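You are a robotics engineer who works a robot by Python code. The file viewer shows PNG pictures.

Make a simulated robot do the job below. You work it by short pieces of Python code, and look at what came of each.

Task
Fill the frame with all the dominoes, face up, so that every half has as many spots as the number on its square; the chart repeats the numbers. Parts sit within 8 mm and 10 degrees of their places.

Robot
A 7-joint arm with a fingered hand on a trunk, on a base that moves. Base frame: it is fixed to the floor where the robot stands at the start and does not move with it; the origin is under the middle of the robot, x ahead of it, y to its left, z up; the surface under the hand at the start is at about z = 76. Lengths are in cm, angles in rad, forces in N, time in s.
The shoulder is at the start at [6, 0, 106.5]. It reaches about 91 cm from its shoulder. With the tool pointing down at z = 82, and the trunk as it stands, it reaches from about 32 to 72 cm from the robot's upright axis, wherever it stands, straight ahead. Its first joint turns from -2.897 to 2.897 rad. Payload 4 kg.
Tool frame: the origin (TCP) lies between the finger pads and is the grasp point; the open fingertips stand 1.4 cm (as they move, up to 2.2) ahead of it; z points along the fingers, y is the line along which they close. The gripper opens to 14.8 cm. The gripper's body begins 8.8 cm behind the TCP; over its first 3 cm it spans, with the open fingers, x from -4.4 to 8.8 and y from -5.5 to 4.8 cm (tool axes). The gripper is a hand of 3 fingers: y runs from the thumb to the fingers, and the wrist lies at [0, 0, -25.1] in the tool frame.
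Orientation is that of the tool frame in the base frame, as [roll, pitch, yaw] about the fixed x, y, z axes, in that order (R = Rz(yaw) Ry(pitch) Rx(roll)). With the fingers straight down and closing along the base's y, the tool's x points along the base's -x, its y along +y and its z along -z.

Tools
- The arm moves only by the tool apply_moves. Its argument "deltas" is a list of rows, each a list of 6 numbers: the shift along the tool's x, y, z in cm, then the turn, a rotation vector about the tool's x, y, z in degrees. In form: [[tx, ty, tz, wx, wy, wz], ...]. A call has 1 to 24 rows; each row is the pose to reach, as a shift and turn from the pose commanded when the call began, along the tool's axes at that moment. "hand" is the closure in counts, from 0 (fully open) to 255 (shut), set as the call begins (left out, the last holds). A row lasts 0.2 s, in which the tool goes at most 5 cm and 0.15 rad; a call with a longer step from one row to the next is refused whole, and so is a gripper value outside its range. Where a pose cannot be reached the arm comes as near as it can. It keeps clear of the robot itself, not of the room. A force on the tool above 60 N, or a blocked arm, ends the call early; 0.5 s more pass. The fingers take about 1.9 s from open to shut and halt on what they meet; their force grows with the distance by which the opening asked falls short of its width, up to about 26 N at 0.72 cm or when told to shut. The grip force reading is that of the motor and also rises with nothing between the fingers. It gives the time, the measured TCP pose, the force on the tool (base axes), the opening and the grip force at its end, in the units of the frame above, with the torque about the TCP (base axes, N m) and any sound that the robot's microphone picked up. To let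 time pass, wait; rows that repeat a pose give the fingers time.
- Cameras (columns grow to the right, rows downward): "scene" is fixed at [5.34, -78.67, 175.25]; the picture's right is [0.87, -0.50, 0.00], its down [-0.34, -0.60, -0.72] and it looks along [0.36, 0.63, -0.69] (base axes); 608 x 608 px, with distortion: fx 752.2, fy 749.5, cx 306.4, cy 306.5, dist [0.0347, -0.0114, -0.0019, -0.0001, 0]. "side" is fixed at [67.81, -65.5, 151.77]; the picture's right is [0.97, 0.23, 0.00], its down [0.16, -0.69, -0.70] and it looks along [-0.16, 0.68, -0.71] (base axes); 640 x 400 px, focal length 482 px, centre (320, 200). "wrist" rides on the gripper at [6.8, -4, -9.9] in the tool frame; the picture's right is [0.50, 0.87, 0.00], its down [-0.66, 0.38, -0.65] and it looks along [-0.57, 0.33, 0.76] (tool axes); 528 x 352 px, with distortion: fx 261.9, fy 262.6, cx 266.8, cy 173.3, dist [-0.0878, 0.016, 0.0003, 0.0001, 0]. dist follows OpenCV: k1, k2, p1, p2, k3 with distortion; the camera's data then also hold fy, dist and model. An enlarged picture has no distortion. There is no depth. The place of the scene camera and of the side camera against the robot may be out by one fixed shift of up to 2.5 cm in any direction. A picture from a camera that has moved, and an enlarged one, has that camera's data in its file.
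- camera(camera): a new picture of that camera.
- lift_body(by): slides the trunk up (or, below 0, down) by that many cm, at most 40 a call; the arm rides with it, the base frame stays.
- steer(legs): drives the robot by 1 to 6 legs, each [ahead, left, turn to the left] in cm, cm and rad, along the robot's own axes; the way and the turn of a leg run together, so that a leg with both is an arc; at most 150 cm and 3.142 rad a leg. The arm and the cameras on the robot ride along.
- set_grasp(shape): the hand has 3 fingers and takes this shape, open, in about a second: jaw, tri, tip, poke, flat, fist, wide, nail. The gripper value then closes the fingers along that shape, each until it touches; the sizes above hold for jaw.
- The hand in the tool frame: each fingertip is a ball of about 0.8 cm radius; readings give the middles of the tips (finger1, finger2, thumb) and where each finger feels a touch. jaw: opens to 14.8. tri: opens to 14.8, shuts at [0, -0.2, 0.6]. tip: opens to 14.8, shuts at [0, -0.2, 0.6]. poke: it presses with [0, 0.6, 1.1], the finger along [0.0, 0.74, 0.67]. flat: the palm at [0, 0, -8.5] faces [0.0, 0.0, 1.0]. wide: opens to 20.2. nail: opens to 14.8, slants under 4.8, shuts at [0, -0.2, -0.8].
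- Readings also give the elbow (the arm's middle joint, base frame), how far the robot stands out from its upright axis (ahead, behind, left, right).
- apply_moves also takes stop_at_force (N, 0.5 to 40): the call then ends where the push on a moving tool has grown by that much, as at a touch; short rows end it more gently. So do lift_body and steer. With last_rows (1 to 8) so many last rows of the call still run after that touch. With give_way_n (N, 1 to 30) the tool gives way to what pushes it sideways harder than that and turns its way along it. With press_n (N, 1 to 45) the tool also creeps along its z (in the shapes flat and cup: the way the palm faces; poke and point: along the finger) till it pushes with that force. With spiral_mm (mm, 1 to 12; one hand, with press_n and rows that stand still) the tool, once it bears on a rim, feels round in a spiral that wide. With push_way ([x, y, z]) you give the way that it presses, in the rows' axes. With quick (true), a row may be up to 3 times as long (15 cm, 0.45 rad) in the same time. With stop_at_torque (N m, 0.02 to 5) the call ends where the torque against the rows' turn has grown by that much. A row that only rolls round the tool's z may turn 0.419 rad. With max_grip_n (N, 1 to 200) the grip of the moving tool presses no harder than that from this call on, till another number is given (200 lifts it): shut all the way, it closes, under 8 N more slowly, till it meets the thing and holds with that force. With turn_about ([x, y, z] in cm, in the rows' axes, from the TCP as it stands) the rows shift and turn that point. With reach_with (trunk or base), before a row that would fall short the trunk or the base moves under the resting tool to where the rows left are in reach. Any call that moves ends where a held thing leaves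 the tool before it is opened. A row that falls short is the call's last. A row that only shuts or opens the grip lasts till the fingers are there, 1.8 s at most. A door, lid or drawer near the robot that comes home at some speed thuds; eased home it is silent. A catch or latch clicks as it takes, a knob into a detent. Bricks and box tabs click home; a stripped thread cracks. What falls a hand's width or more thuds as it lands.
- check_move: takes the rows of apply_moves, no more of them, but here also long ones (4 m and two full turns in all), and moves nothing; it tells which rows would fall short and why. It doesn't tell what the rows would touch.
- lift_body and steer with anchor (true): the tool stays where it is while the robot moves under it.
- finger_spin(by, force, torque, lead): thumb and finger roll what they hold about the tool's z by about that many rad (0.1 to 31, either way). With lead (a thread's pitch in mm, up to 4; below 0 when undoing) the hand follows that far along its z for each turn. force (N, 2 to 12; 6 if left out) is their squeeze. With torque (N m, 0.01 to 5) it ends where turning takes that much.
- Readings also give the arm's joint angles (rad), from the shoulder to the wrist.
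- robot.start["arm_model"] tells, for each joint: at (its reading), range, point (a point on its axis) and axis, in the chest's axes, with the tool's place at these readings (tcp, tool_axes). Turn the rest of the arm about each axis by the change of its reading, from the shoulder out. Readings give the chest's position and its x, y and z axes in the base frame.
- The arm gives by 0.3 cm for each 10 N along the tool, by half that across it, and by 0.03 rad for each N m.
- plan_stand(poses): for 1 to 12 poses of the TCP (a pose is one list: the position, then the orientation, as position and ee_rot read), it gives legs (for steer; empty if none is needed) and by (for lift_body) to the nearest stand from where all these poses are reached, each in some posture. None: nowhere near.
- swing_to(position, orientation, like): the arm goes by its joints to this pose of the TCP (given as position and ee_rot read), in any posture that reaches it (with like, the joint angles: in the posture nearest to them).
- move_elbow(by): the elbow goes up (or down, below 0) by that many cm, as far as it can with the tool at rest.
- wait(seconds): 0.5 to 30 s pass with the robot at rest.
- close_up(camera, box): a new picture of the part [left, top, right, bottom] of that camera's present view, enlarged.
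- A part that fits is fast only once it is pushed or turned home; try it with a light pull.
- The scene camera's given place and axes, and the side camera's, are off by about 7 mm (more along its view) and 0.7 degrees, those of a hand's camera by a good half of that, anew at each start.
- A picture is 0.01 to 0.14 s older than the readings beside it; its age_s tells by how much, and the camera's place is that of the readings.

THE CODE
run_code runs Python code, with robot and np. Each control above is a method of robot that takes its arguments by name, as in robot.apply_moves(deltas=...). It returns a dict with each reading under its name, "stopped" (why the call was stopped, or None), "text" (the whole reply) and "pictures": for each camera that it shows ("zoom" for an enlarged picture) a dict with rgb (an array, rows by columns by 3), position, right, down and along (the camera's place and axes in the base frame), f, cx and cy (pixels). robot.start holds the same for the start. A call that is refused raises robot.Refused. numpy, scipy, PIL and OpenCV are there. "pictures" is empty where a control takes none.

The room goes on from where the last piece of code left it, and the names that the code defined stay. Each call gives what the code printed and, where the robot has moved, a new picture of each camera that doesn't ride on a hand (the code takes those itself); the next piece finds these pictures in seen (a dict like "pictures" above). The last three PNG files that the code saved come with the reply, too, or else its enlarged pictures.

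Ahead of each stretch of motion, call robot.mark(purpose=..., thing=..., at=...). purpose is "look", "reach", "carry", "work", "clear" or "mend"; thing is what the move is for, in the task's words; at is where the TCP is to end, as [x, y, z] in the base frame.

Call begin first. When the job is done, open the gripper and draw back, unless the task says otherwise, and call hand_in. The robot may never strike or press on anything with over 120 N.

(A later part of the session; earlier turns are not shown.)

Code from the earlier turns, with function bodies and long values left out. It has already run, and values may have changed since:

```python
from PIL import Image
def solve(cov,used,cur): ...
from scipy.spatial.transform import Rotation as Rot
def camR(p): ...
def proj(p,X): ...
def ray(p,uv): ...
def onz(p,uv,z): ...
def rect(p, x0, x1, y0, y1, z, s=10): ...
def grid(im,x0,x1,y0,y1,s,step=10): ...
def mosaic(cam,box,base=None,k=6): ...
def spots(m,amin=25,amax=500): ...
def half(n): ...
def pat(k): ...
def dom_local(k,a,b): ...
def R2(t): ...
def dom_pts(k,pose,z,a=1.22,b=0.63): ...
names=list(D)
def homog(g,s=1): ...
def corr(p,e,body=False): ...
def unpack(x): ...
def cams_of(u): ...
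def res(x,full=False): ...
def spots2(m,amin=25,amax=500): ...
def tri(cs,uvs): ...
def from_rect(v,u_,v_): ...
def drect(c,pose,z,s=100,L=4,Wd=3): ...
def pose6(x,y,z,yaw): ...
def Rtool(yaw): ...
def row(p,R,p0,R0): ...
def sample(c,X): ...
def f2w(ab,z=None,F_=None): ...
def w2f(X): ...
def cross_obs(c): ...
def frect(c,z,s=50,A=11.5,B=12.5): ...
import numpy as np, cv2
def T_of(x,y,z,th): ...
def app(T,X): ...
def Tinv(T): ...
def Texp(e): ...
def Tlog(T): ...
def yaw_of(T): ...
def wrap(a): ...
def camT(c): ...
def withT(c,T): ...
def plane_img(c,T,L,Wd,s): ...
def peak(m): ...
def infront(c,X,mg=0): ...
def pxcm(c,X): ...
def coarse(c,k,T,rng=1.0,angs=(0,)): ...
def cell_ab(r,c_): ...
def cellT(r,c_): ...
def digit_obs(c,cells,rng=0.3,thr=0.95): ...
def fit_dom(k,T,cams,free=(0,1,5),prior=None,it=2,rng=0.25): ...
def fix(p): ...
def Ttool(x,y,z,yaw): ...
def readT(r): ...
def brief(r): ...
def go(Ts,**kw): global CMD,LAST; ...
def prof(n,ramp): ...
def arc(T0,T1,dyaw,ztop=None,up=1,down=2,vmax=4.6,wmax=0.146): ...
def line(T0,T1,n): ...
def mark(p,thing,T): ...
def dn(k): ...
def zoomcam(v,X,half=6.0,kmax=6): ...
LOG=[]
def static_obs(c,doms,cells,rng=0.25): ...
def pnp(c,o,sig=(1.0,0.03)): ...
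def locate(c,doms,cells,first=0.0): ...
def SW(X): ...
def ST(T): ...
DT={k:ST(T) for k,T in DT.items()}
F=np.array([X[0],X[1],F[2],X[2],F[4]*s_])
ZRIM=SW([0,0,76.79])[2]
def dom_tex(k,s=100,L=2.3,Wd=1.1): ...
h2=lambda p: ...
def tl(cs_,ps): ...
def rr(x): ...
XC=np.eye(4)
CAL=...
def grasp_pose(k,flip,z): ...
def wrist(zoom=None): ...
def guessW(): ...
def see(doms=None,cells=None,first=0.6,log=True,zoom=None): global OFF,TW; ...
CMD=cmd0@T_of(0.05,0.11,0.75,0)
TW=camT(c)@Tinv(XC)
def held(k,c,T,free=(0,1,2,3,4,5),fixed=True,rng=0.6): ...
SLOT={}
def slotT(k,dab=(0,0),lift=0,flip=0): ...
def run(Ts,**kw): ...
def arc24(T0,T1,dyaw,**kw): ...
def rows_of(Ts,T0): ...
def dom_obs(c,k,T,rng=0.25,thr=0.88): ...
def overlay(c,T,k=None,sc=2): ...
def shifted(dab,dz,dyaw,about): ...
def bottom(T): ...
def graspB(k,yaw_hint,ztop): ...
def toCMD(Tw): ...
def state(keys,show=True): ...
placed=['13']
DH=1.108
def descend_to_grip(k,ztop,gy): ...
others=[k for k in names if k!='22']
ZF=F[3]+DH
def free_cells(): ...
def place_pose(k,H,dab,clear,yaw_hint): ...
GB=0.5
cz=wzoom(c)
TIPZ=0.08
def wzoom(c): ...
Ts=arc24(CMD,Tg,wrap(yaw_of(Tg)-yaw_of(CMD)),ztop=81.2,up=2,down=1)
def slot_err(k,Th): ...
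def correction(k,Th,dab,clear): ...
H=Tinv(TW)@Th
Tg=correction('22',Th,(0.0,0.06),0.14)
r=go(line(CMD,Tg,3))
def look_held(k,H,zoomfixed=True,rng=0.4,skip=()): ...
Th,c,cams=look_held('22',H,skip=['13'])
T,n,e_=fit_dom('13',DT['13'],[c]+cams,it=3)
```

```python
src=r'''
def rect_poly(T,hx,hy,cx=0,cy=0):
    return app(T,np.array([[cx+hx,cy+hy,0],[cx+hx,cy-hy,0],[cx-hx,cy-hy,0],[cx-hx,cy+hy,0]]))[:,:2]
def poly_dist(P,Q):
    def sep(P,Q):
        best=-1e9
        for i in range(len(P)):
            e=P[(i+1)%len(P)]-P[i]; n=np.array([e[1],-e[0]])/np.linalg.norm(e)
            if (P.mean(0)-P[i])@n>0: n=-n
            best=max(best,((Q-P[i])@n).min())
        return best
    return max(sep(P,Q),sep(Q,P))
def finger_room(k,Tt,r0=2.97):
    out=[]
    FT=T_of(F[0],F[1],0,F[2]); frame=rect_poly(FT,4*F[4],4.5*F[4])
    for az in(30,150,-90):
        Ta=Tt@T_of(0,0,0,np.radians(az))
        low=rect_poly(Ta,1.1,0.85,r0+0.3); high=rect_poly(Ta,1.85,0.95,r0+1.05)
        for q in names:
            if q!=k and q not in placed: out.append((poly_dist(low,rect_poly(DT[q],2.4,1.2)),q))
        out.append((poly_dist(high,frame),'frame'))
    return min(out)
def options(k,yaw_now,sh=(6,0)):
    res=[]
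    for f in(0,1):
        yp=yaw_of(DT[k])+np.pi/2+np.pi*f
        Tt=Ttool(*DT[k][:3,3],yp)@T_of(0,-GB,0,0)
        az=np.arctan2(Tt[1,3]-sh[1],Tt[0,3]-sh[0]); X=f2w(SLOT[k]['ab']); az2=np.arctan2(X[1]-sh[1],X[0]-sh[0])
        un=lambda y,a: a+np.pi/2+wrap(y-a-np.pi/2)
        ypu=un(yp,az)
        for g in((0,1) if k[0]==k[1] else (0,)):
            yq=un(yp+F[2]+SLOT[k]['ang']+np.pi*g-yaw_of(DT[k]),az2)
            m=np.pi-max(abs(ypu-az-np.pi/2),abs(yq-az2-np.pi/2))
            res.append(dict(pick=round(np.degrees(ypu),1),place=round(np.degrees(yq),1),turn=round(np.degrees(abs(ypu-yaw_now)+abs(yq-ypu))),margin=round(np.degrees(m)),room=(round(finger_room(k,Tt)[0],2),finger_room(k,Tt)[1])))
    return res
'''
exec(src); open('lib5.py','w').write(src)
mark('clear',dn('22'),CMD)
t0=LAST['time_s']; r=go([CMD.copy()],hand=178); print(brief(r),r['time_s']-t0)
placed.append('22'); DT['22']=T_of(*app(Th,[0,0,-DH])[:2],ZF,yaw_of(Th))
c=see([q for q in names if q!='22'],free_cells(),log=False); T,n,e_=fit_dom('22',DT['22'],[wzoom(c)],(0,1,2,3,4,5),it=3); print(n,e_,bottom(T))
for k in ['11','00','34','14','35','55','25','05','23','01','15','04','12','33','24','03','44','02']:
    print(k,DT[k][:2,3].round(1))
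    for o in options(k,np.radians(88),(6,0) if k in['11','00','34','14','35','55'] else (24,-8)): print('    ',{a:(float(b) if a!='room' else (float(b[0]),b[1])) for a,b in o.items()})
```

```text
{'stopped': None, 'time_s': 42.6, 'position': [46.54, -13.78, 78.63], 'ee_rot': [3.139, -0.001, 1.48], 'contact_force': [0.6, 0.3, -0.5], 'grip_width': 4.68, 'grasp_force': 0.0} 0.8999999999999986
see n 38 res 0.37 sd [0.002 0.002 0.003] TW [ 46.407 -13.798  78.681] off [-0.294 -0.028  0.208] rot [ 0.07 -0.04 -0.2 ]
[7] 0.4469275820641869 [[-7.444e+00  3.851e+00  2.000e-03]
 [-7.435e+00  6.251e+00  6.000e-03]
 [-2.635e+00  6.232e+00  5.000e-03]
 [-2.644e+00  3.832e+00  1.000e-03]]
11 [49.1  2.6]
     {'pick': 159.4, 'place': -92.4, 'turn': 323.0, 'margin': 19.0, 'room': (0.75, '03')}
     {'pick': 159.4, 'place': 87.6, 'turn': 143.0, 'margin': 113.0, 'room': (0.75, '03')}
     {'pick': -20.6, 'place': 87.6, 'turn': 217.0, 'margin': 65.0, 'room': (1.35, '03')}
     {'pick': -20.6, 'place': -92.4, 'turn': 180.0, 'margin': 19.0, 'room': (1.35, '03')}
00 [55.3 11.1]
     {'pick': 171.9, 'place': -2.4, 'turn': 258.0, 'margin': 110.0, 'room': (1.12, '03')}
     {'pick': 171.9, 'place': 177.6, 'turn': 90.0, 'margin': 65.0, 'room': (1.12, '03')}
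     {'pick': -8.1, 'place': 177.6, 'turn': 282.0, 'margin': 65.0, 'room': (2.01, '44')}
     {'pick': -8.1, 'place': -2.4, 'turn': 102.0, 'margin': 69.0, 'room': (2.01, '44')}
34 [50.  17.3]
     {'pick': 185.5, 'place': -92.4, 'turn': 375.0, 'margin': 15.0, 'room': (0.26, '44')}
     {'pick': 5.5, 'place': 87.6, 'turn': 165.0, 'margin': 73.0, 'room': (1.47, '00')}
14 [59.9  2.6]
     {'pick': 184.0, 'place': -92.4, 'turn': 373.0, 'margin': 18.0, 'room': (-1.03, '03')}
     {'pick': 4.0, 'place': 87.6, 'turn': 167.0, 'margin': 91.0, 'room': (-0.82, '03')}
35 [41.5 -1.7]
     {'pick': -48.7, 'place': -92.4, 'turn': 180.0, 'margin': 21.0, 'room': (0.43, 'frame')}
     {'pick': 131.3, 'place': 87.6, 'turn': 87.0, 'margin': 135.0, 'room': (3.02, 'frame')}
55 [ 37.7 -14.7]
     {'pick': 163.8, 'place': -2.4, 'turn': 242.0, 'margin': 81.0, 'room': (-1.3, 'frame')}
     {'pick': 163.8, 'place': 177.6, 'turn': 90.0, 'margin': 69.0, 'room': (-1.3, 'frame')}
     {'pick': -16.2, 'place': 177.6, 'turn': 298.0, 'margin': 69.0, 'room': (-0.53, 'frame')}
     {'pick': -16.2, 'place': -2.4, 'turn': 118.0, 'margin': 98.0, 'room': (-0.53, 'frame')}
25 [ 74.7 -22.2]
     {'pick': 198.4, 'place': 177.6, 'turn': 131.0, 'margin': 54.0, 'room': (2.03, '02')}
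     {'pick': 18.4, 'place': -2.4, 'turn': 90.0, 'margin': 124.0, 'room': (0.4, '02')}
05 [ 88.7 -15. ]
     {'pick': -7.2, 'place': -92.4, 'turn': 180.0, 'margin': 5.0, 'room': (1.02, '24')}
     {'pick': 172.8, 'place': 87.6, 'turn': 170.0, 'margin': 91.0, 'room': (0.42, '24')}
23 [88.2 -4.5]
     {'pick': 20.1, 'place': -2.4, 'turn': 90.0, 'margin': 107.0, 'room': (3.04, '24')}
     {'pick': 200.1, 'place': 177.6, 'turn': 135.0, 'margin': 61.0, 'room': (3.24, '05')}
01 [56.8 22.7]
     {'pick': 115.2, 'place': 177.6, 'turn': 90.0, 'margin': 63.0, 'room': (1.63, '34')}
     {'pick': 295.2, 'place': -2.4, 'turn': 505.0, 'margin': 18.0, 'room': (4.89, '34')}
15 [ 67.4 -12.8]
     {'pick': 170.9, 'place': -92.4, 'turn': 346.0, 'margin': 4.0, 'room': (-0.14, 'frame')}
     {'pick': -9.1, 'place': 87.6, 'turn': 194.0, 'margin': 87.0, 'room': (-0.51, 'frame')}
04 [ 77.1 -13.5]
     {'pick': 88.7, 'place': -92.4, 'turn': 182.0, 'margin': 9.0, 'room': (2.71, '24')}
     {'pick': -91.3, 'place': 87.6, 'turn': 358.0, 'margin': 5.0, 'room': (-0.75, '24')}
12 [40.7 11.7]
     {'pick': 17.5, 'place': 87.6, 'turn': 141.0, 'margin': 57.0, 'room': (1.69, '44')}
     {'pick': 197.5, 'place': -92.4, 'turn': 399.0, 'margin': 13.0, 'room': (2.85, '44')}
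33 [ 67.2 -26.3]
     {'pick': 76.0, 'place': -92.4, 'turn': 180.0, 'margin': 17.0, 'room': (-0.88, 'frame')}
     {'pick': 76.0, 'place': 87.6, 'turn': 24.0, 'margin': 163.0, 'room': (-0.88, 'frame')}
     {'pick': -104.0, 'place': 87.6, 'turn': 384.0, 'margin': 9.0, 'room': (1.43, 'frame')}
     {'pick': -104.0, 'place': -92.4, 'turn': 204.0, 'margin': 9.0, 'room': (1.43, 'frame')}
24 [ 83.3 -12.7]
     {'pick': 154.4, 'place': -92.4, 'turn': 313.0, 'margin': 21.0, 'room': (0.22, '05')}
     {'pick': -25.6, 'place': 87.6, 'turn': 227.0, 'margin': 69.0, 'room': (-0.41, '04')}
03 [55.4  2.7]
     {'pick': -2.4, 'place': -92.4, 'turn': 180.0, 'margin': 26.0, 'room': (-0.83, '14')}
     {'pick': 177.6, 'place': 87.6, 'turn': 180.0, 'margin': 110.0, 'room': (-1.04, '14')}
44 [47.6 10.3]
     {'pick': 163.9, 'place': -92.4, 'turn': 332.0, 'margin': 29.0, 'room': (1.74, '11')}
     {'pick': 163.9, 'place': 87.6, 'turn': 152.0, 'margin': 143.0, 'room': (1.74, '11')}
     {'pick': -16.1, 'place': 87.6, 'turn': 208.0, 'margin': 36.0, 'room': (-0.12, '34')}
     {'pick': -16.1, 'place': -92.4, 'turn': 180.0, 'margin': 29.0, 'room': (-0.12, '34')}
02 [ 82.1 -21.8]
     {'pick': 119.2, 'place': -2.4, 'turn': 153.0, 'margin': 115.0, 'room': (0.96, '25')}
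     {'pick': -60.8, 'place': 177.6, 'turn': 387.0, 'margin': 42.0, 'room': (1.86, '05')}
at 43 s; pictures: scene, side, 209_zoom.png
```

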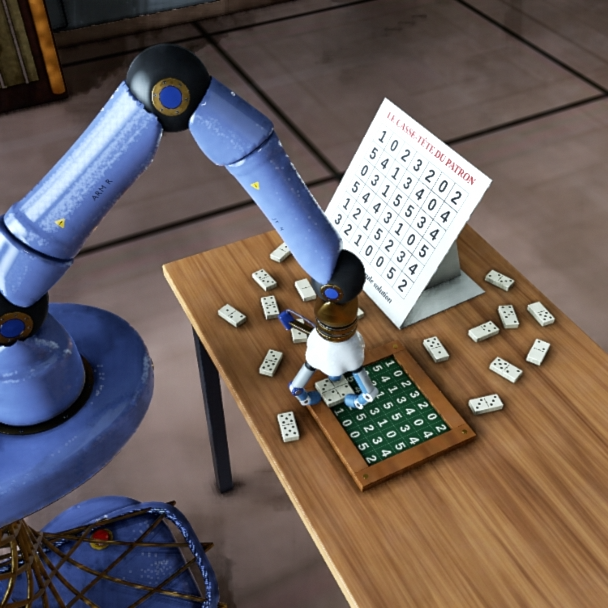

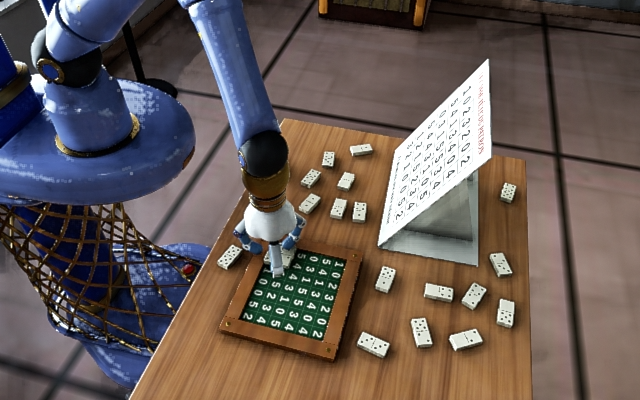

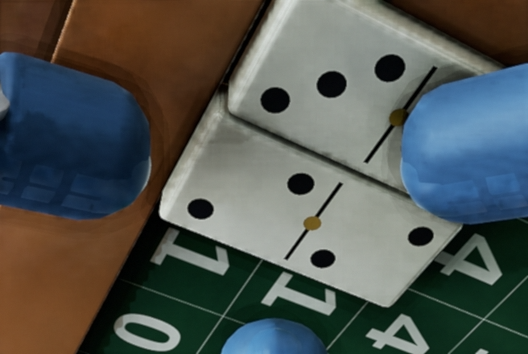

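```python
src=r'''
GB=0.65; ZTOP=-0.37; ZTRAV=81.3
CH0=np.array([64.9,77.2]); CHN=np.array([-0.866,0.5])
def hand_spheres(r0):
    S=[]
    for az in(30,150,-90):
        a=np.radians(az); u=np.array([np.cos(a),np.sin(a),0]); w=np.array([-np.sin(a),np.cos(a),0])
        ch=[(r0,-0.79,0.8),(r0+2.03,-1.68,0.8),(r0+3.6,-4.5,1.0),(4.0,-9,1.1)]
        for p,q in zip(ch[:-1],ch[1:]):
            for t in np.linspace(0,1,9):
                r,z,rad=np.array(p)*(1-t)+np.array(q)*t; S.append([*(u*r+[0,0,z]),rad])
        for l in(-0.4,0,0.4): S.append([*(u*(r0-0.5)+w*l+[0,0,-0.05]),0.06])
    S+=[[7.3,-4.3,-11,1.9],[0,0,-11,5.6]]
    return np.array(S)
def box_dist(X,T,h,c):
    d=abs(app(Tinv(T),X)-c)-h; return np.linalg.norm(np.maximum(d,0),axis=1)+np.minimum(d.max(1),0)
CHT=np.eye(4); CHT[:3,:3]=np.array([[0,1,0],[0.5,0,0.866],[0.866,0,-0.5]]).T; CHT[:3,3]=64.8,9.2,77.2
def room(k,Tt,r0=2.97):
    S=hand_spheres(r0); X=app(Tt,S[:,:3]); out=[]
    for q in names:
        if q not in placed: out.append((round(float((box_dist(X,DT[q],[2.4,1.2,0.55],[0,0,-0.55])-S[:,3]).min()),2),q if q!=k else 'own'))
    out.append((round(float((box_dist(X,T_of(F[0],F[1],ZRIM,F[2]),[4*F[4],4.5*F[4],0.85],[0,0,-0.85])-S[:,3]).min()),2),'frame'))
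    out.append((round(float((box_dist(X,CHT,[15.3,15.3,0.4],[0,14.3,0.4])-S[:,3]).min()),2),'chart'))
    return sorted(out)[:3]
def pick_pose(k,yaw_deg,dx=0,ztop=None,gb=None):
    y=np.radians(yaw_deg); y+=wrap(2*(yaw_of(DT[k])+np.pi/2-y))/2
    T=DT[k]; return Ttool(T[0,3],T[1,3],T[2,3]+(ZTOP if ztop is None else ztop),y)@T_of(dx,-(GB if gb is None else gb),0,0),y
def see(doms=None,cells=None,first=0.6,log=True,zoom=None):
    global TW,SD
    w=wrist(zoom); c,n,e,cov=locate(withT(w,guessW()@XC),names if doms is None else doms,free_cells() if cells is None else cells,first)
    TW=camT(c)@Tinv(XC); SD=np.ones(3)
    if cov is not None:
        J=np.hstack([np.eye(3),np.cross(np.eye(3),Tinv(XC)[:3,3]).T]); SD=np.sqrt(np.diag(J@cov@J.T)).round(3)
        if log: CAL.append((CMD.copy(),camT(c),camT(w),readT(LAST)))
    print('  see n',n,'res',e and round(e,2),'sd',SD.max(),'off',(TW[:3,3]-CMD[:3,3]).round(2),'rot',np.degrees(Rot.from_matrix(TW[:3,:3]@CMD[:3,:3].T).as_rotvec()).round(1))
    return c
def stat(r):
    print('  t',r['time_s'],'F',r['contact_force'],'w',r['grip_width'],'g',r['grasp_force'],'touch',r.get('touch'),r.get('sound',''))
    if r['stopped']: raise RuntimeError('stopped')
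def reach(k,yaw_deg,hand=178,hover=0,dx=0,ztop=None,gb=None,ztrav=None):
    global YAW,GOAL
    GOAL,y=pick_pose(k,yaw_deg,dx,ztop,gb); print(k,'room',room(k,GOAL,2.97-(hand-178)*0.029))
    Tg=toCMD(GOAL); Tg[2,3]+=hover
    Ts=arc24(CMD,Tg,y-YAW,ztop=ZTRAV if ztrav is None else ztrav,up=1,down=1 if hover else 2)
    mark('reach',dn(k),toCMD(GOAL))
    r=run(Ts,hand=hand); YAW=y; stat(r); c=see()
    print('  err to grip pose',(Tinv(TW)@GOAL)[:3,3].round(2),'joints',r['joint angles'])
    return c
def settle(k,n=2,force=None):
    """last small step to the grip pose, from the wrist camera's fix"""
    Tg=CMD.copy(); Tg[:3,3]+=GOAL[:3,3]-TW[:3,3]
    mark('reach',dn(k),Tg); r=go(line(CMD,Tg,n),**({} if force is None else dict(stop_at_force=force))); stat(r); c=see()
    print('  err to grip pose',(Tinv(TW)@GOAL)[:3,3].round(2)); return c
def grip(k,force=3):
    global H
    r=go([CMD.copy()]*2,hand=255,max_grip_n=force); stat(r)
    c=see([q for q in names if q!=k],log=False); cz=wzoom(c)
    if SD.max()>0.03: cz=withT(cz,camT(CALlast())); globals()['TW']=camT(cz)@Tinv(XC)
    Th,cams=held(k,cz,DT[k],rng=0.4); H=Tinv(TW)@Th
    if not(2.3<r['grip_width']<3.1 and -0.6<H[2,3]<-0.2): raise RuntimeError('odd grip')
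    return Th,cams
def CALlast():
    T=CAL[-1][1]; return dict(position=T[:3,3],right=T[:3,0],down=T[:3,1],along=T[:3,2])
def carry(k,yaw_deg,dab,clear=0.3,ztrav=None):
    global YAW,H,Th,cams
    y0=np.radians(yaw_deg); Tp=place_pose(k,H,dab,clear,y0); y=y0+wrap(yaw_of(Tp)-y0); assert abs(y-y0)<0.3
    Tg=toCMD(Tp); Ts=arc24(CMD,Tg,y-YAW,ztop=ZTRAV if ztrav is None else ztrav,up=2,down=2 if clear<0.7 else 1)
    mark('carry',dn(k),Tg); r=run(Ts); YAW=y; stat(r); print('  joints',r['joint angles'])
    Th,c,cams=look_held(k,H); H=Tinv(TW)@Th
def nbrs(k):
    return [q for q in placed if any(abs(a[0]-b[0])+abs(a[1]-b[1])==1 for a in SLOT[k]['cells'] for b in SLOT[q]['cells'])]
def gaps(k,T):
    P=bottom(T)[:,:2]; g={'rimL':3.5*F[4]-P[:,1].max(),'rimR':3.5*F[4]+P[:,1].min(),'rimN':3*F[4]+P[:,0].min(),'rimF':3*F[4]-P[:,0].max()}
    g={a:round(float(b),3) for a,b in g.items() if b<1}
    for q in placed:
        if q!=k:
            d=poly_dist(P,bottom(DT[q])[:,:2])
            if d<0.9: g[q]=round(float(d),3)
    return g
def slide(k,dab,clear=0.15,n=2,force=None):
    global H,Th,cams,YAW
    Tg=correction(k,Th,dab,clear); YAW+=wrap(yaw_of(Tg)-yaw_of(CMD))
    mark('carry',dn(k),Tg); r=go(line(CMD,Tg,n),**({} if force is None else dict(stop_at_force=force))); stat(r)
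    Th,c,cams=look_held(k,H,skip=nbrs(k)); H=Tinv(TW)@Th
    g=gaps(k,Th); print('  gaps',g); return g
def release(k,hand=178):
    mark('clear',dn(k),CMD); r=go([CMD.copy()],hand=hand); stat(r)
    DT[k]=T_of(*app(Th,[0,0,-DH])[:2],ZF,yaw_of(Th)); nb=nbrs(k)
    c=see([q for q in names if q!=k and q not in nb],[rc for rc in free_cells() if rc not in SLOT[k]['cells']],log=False); cz=wzoom(c)
    cams=[cz]+[zoomcam(v,DT[k][:3,3],3) for v in('scene','side')]
    T,n,e=fit_dom(k,DT[k],cams,(0,1,2,3,4,5),it=3); placed.append(k)
    print('  released',k,n,round(e,2),'bottom z',bottom(T)[:,2]); 
    DT[k]=T_of(T[0,3],T[1,3],ZF,yaw_of(T)); d,a=slot_err(k,DT[k]); print('  d',d.round(3),'ang %.2f'%np.degrees(a),gaps(k,DT[k]))
    Image.fromarray(overlay(cz,DT[k],sc=1)).save('a.png')
    if bottom(T)[:,2].max()>0.15: raise RuntimeError('not seated')
def survey(keys=None,save=True):
    keys=placed if keys is None else keys
    ab=np.array([SLOT[q]['ab'] for q in keys]); lo,hi=ab.min(0)-2.5,ab.max(0)+2.5
    na,nb=int(np.ceil((hi-lo)[0]/10.1)),int(np.ceil((hi-lo)[1]/10.1))
    cams=[zoomcam(v,f2w(lo+(hi-lo)*[(i+0.5)/na,(j+0.5)/nb],ZF),5.0 if v=='side' else 7) for v in('scene','side') for i in range(na) for j in range(nb)]
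    out=[]
    for q in keys:
        T,n,e=fit_dom(q,DT[q],cams,it=2,rng=0.28)
        if n and sum(n)>=3 and e<2.0: DT[q]=T; fl=''
        else: fl='?'
        d,a=slot_err(q,DT[q]); out.append('%s%s(%.2f,%.2f,%.1f)'%(q,fl,d[0],d[1],np.degrees(a)))
    print('  survey',' '.join(out)); return cams
def target(k,gap=0.035):
    """place in the slot, packed toward the near-left corner"""
    S=SLOT[k]; rs=[c[0] for c in S['cells']]; cs_=[c[1] for c in S['cells']]
    h,w=(2,1) if S['vert'] else (1,2)
    db=-0.06+0.046*(min(cs_)+w/2); da=0.06-0.046*(5-max(rs)+h/2)
    L=[bottom(DT[q])[:,1].min() for q in nbrs(k) if any(c[0] in rs and c[1]==min(cs_)-1 for c in SLOT[q]['cells'])]
    B=[bottom(DT[q])[:,0].max() for q in nbrs(k) if any(c[1] in cs_ and c[0]==max(rs)+1 for c in SLOT[q]['cells'])]
    cb=min(L)-1.2*w-S['ab'][1] if L else None; ca=max(B)+1.2*h-S['ab'][0] if B else None
    if L: db=max(db,cb-gap)
    if B: da=min(da,ca+gap)
    pre=(max(da,ca if B else da)+0.3,min(db,cb if L else db)-0.3)
    print('  target',np.round([da,db],3),'contact at',ca and round(ca,3),cb and round(cb,3)); return np.array([da,db]),np.array(pre)
'''
exec(src); open('lib6.py','w').write(src)
DT['22']=T_of(T[0,3],T[1,3],ZF,yaw_of(T)); YAW=yaw_of(CMD); OFF=np.array([-0.26,-0.01,0.23])
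for k,y,hd,dx in(('14',4,190,0.1),('14',4,190,-0.1),('55',-16,178,0),('55',164,178,0),('55',164,188,0),('15',-9,178,0),('33',76,178,0),('33',76,188,0)):
    print(k,y,hd,dx,room(k,pick_pose(k,y,dx)[0],2.97-(hd-178)*0.029))
k='11'; c=reach(k,159.4); survey()
Image.fromarray(c['rgb']).resize((1056,704),Image.LANCZOS).save('a.png')
```

```text
14 4 190 0.1 [(0.14, '03'), (0.17, 'own'), (0.51, 'chart')]
14 4 190 -0.1 [(0.04, '03'), (0.17, 'own'), (0.68, 'chart')]
55 -16 178 0 [(0.22, 'frame'), (0.49, 'own'), (4.31, '35')]
55 164 178 0 [(-0.21, 'frame'), (0.49, 'own'), (9.19, '35')]
55 164 188 0 [(-0.09, 'frame'), (0.22, 'own'), (9.22, '35')]
15 -9 178 0 [(-1.05, 'chart'), (0.19, 'frame'), (0.49, 'own')]
33 76 178 0 [(-0.14, 'frame'), (0.49, 'own'), (2.8, '25')]
33 76 188 0 [(-0.02, 'frame'), (0.22, 'own'), (3.02, '25')]
11 room [(0.49, 'own'), (0.54, '03'), (1.86, '44')]
  t 45.6 F [-0.2, 0.0, -0.2] w 4.72 g 0.1 touch None 
  see n 12 res 0.56 sd 0.018 off [-0.3   0.12  0.17] rot [-0.2  0.1 -0.3]
  err to grip pose [-0.08 -0.11 -0.06] joints [-0.171, 0.74, -0.148, 1.936, 0.211, 0.482, -1.333]
  survey 13(0.07,0.01,0.1) 22(-0.07,0.07,-0.2)
at 46 s; pictures: scene, side, a.png
```

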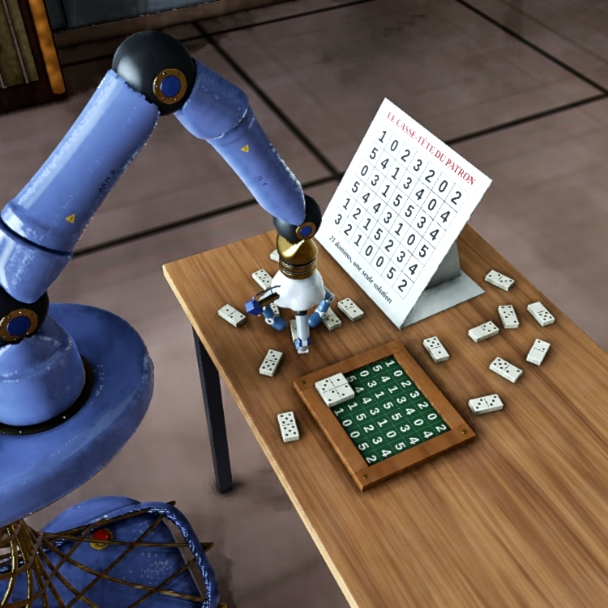

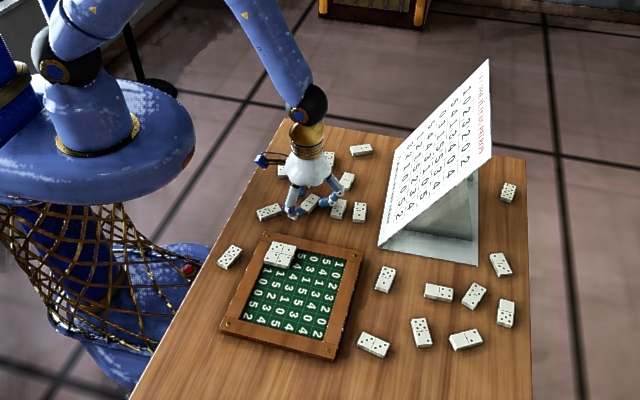

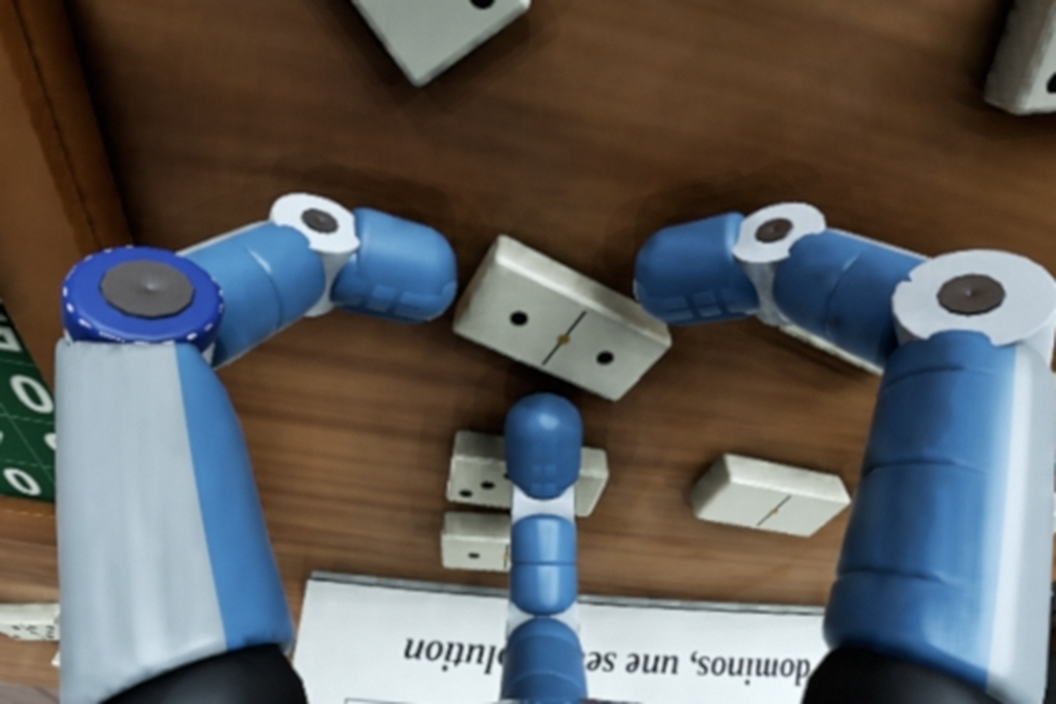

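```python
Th,cams=grip(k)
dab,pre=target(k)
carry(k,87.6,pre)
print(gaps(k,Th))
Image.fromarray(overlay(cams[0],Th)).save('a.png')
```

```text
t 47.2 F [0.3, -0.1, -0.8] w 2.84 g 3.0 touch [[1.2, 1.1, -0.08], [-1.24, 1.13, -0.11], None] 
  see n 12 res 0.48 sd 0.006 off [-0.29  0.11  0.17] rot [-0.2  0.  -0.3]
held 11 [4, 3] 0.67 W [49.118  2.77  77.384] yaw 70.07 tilt [ 1.11 -2.4 ] | in tool [-0.001  0.673 -0.504] 89.06
  target [0.014 0.11 ] contact at None 0.145
STOPPED time_s: 48.2
position: [49.14, 2.05, 78.2]
ee_rot: [-3.139, -0.001, 2.775]
contact_force: [-0.2, -0.3, -0.3]
torque: [-0.02, -0.03, 0.0]
grip_width: 2.79
grasp_force: 2.4
shape: nail
fingertips: [[1.88, 1.02, -0.85], [-1.81, 1.02, -0.81], [-0.05, -2.31, -0.99]]
touch: [[1.17, 1.1, -0.11], [-1.27, 1.11, -0.1], -]
joint angles: [-0.175, 0.705, -0.154, 1.941, 0.199, 0.511, -1.323]
elbow: [30.26, 3.82, 129.79]
joints allow a turn about the tool's z of: [5.061, -2.793]
trunk travel left (down, up): [-50.0, 9.0]
robot x, y, heading: [-0.51, -0.13, -0.001]
stands out: [56.5, 28.5, 31.8, 26.1]
chest position: [-0.03, 0.02, 106.45]
chest axes: [[1.0, 0.0, 0.0002], [0.0, 1.0, 0.0], [-0.0002, 0.0, 1.0]]
stopped in row 3: the held thing left the tool; the commanded pose is now the measured one
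  t 48.2 F [-0.2, -0.3, -0.3] w 2.79 g 2.4 touch [[1.17, 1.1, -0.11], [-1.27, 1.11, -0.1], None] 
Traceback (most recent call last):
  File "code39", line 4, in <module>
    carry(k,87.6,pre)
    ~~~~~^^^^^^^^^^^^
RuntimeError: stopped
at 48 s; pictures: scene, side, 219_zoom.png, 220_zoom.png, 221_zoom.png
```

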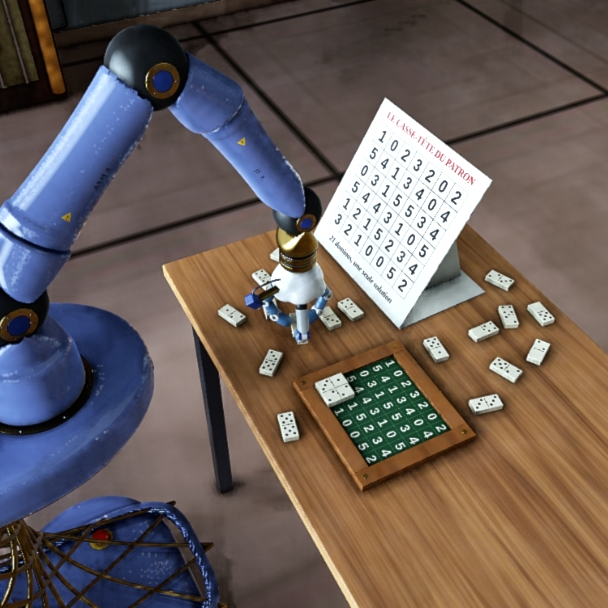

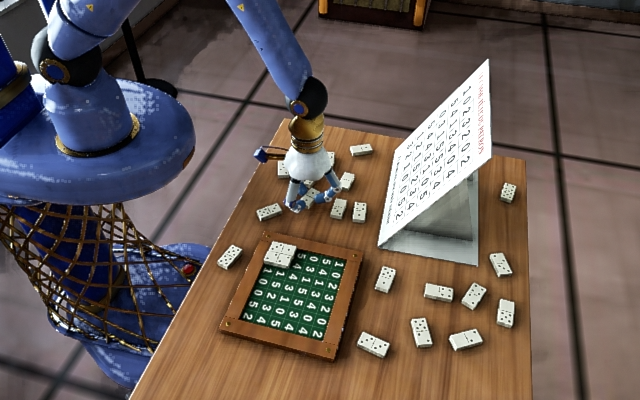

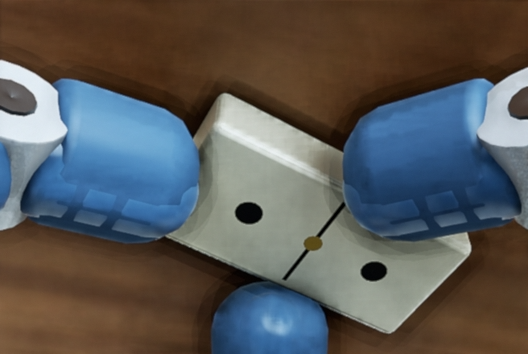

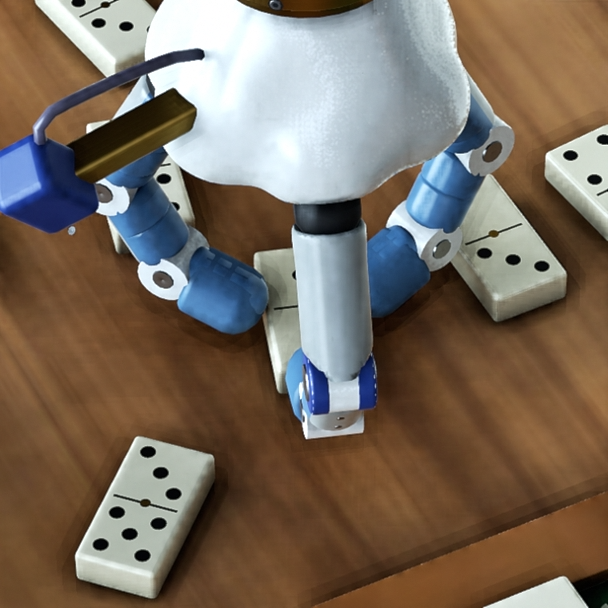

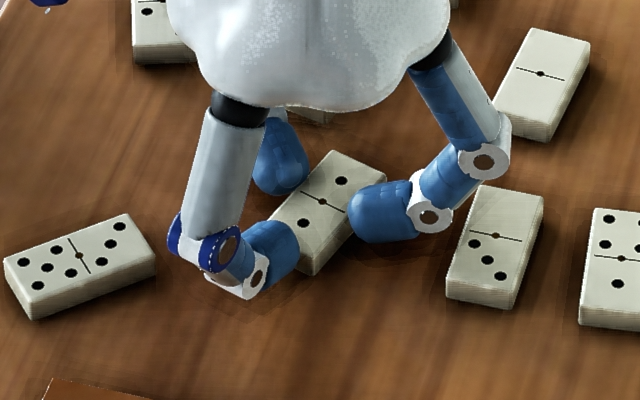

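```python
c=see([q for q in names if q!=k],log=False); cz=wzoom(c)
cams=[cz]+[zoomcam(v,DT[k][:3,3]+[0,0,1],3) for v in('scene','side')]
best=None
for pitch in(0,-8,-16,-24):
    T0_=TW@H@T_of(0.3,0,0,0)@Texp([0,0,0,0,np.radians(pitch),0])@T_of(-0.3,0,0,0)
    T,n,e_=fit_dom(k,T0_,cams,(0,1,2,3,4,5),it=4); print(pitch,n,round(e_,2),bottom(T)[:,2]+F[3]-76.2,(Tinv(TW)@T)[:3,3].round(2))
    if n and (best is None or sum(n)>best[0]): best=(sum(n),T)
Th=best[1]
for z,f in zip(cams,'abc'): Image.fromarray(overlay(z,Th)).save(f+'.png')
print(LOG[-2][1]['text'])
```

```text
see n 14 res 0.35 sd 0.008 off [-0.25  0.07  0.08] rot [-0.1 -0.1  0.1]
0 [4, 3] 0.61 [1.58887556 1.54387556 1.32887556 1.37387556] [ 0.01  0.68 -0.48]
-8 [4, 3] 0.61 [1.58887556 1.54387556 1.32887556 1.37387556] [ 0.01  0.68 -0.48]
-16 [4, 3] 0.61 [1.58887556 1.54387556 1.32887556 1.37387556] [ 0.01  0.68 -0.48]
-24 [4, 3] 0.61 [1.58887556 1.54387556 1.32887556 1.37387556] [ 0.01  0.68 -0.48]
time_s: 47.2
position: [49.1, 2.12, 76.89]
ee_rot: [-3.138, 0.0, 2.777]
contact_force: [0.3, -0.1, -0.8]
mean force: [0.01, -0.14, 0.37]
torque: [0.02, -0.03, -0.02]
grip_width: 2.84
grasp_force: 3.0
shape: nail
fingertips: [[1.86, 0.96, -0.85], [-1.81, 1.02, -0.81], [-0.05, -2.31, -0.99]]
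touch: [[1.2, 1.1, -0.08], [-1.24, 1.13, -0.11], -]
joint angles: [-0.171, 0.74, -0.148, 1.936, 0.211, 0.482, -1.333]
elbow: [30.77, 3.88, 129.28]
joints allow a turn about the tool's z of: [5.061, -2.793]
trunk travel left (down, up): [-50.0, 9.0]
robot x, y, heading: [-0.51, -0.13, -0.001]
stands out: [56.5, 28.5, 31.8, 26.1]
chest position: [0.0, 0.03, 106.44]
chest axes: [[1.0, 0.0, -0.0001], [0.0, 1.0, -0.0001], [0.0001, 0.0001, 1.0]]
at 52 s; pictures: a.png, b.png, c.png
```

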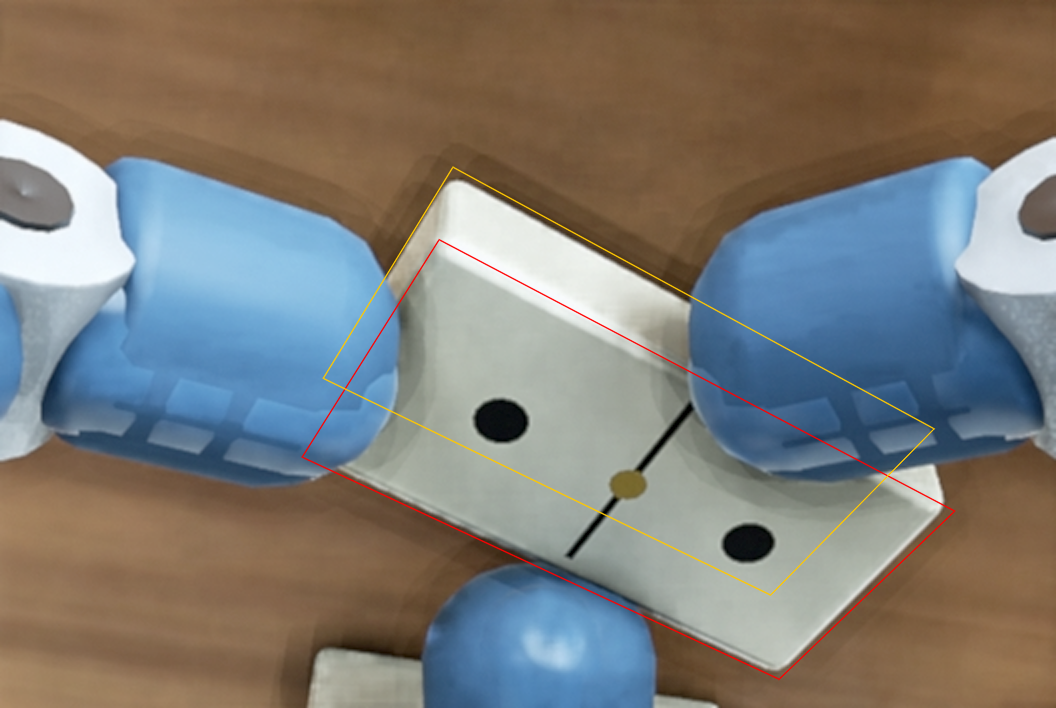

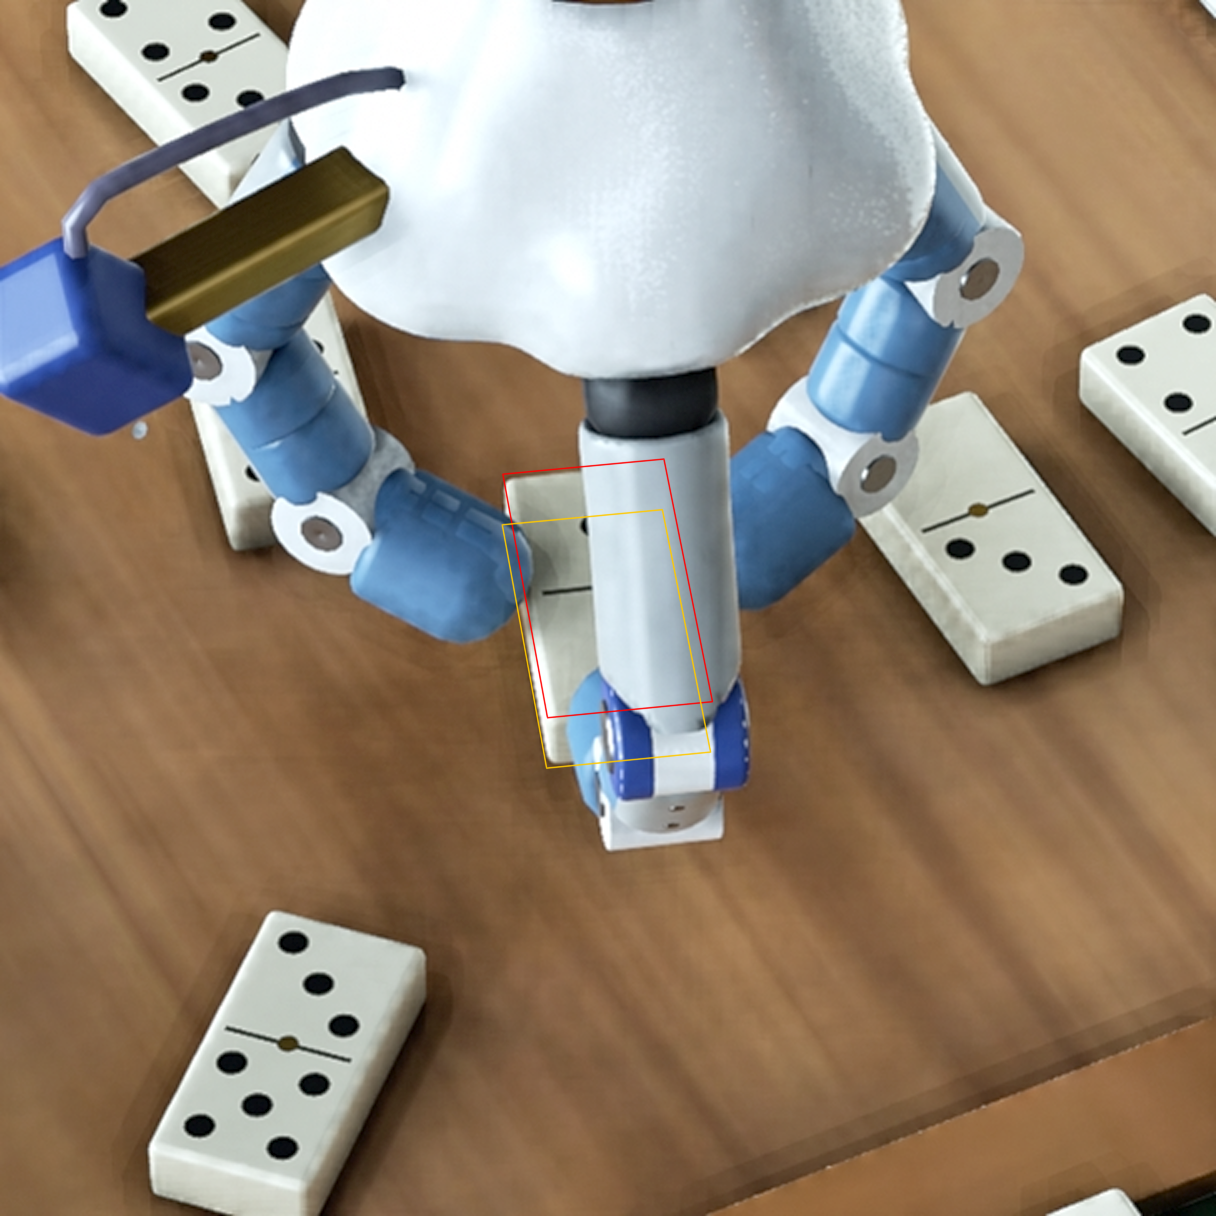

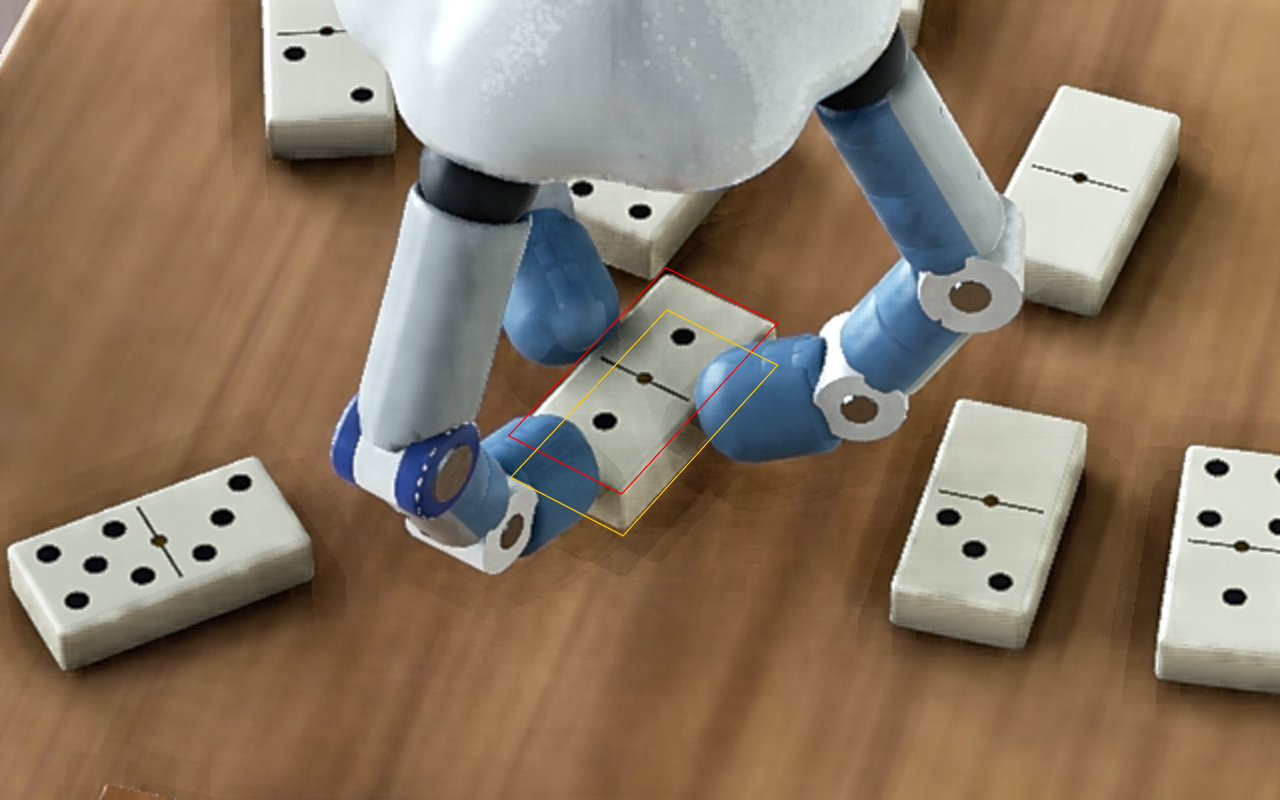

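```python
OFF=OFF+np.array([0.04,-0.04,-0.08]); YAW=yaw_of(CMD); H=Tinv(TW)@Th
def carry(k,yaw_deg,dab,clear=0.3,ztrav=None,up=2,**kw):
    global YAW,H,Th,cams
    y0=np.radians(yaw_deg); Tp=place_pose(k,H,dab,clear,y0); y=y0+wrap(yaw_of(Tp)-y0); assert abs(y-y0)<0.3
    Tg=toCMD(Tp); Ts=arc24(CMD,Tg,y-YAW,ztop=ZTRAV if ztrav is None else ztrav,up=up,down=2 if clear<0.7 else 1)
    mark('carry',dn(k),Tg); r=run(Ts,**kw); YAW=y; stat(r); print('  joints',r['joint angles'],r['fingertips'])
    Th,c,cams=look_held(k,H); H=Tinv(TW)@Th; print('  gaps',gaps(k,Th))
carry(k,87.6,pre,up=1,max_grip_n=4.5)
Image.fromarray(overlay(cams[0],Th)).save('a.png')
```

```text
t 56.3 F [-0.2, 0.5, 0.0] w 2.74 g 3.9 touch [[1.26, 1.08, -0.09], [-1.16, 1.05, -0.08], [-0.22, -1.74, -0.18]] 
  joints [0.049, 0.747, -0.424, 1.911, 0.531, 0.59, -0.777] [[1.88, 1.02, -0.85], [-1.77, 1.08, -0.77], [0.03, -2.22, -0.91]]
  see n 40 res 0.3 sd 0.002 off [-0.28  0.11  0.08] rot [-0.  -0.3  0. ]
held 11 [4, 3] 0.79 W [ 47.37  -16.55   79.306] yaw -2.49 tilt [-2.93 -0.57] | in tool [ 0.012  0.702 -0.473] 90.11
  slot d [ 0.315 -0.019] ang -0.07 bottom z [0.929 0.9   0.657 0.686] tips clear 0.234
  gaps {'rimN': 0.398, '22': 0.167}
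at 56 s; pictures: scene, side, a.png
```

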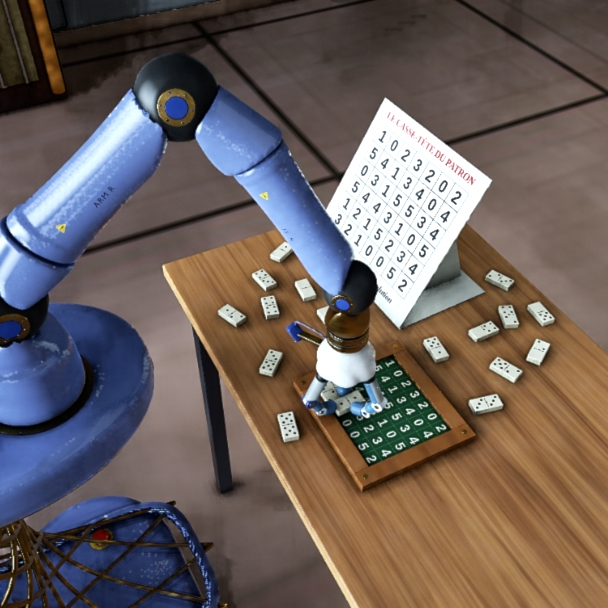

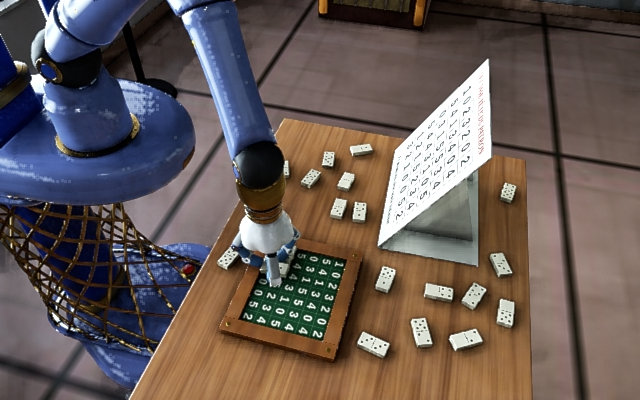

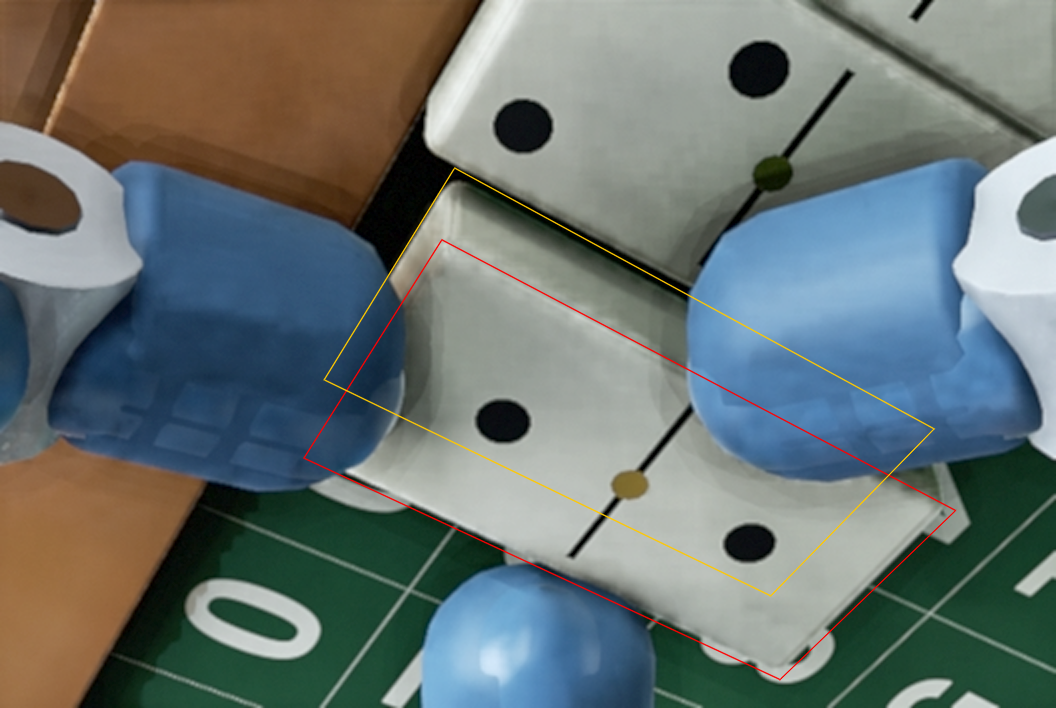

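```python
def learn(a=0.5):
    global OFF
    if SD.max()<0.03: OFF=OFF*(1-a)+a*(TW[:3,3]-CMD[:3,3])
def seat(k,dab,clear=0.13,force=None,n=2):
    learn()
    g=slide(k,dab,clear,force=force,n=n); learn(0.3)
    bz=bottom(Th)[:,2]; d,a=slot_err(k,Th)
    ok=all(v>0.035 or (v>-0.02 and bz.max()<0.45) for q,v in g.items() if q.startswith('rim')) and bz.max()<0.9 and abs(d-dab).max()<0.13 and abs(np.degrees(a))<2
    if not ok: raise RuntimeError('check before release')
    release(k)
seat(k,dab+[0.04,0])
```

```text
t 57.0 F [-0.3, -0.6, -0.2] w 2.74 g 4.0 touch [[1.23, 1.09, -0.15], [-1.21, 1.1, -0.19], [-0.29, -1.68, -0.2]] 
  see n 37 res 0.23 sd 0.002 off [-0.22  0.11  0.14] rot [-0.  -0.3 -0.1]
held 11 [4, 3] 0.98 W [ 47.185 -16.412  79.258] yaw -2.57 tilt [-2.87 -0.79] | in tool [ 0.012  0.703 -0.471] 90.11
  slot d [0.122 0.115] ang -0.15 bottom z [0.882 0.844 0.606 0.645] tips clear 0.187
  gaps {'rimN': 0.204, '22': 0.036}
  t 58.1 F [-0.5, -0.5, 0.5] w 4.71 g 0.0 touch None 
  see n 38 res 0.25 sd 0.002 off [-0.23  0.11  0.14] rot [-0.  -0.3 -0.1]
  released 11 [5, 5, 1] 0.75 bottom z [-0.001 -0.006 -0.005 -0.   ]
  d [0.187 0.101] ang 0.53 {'rimN': 0.257, '22': 0.024}
at 58 s; pictures: scene, side, a.png
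```

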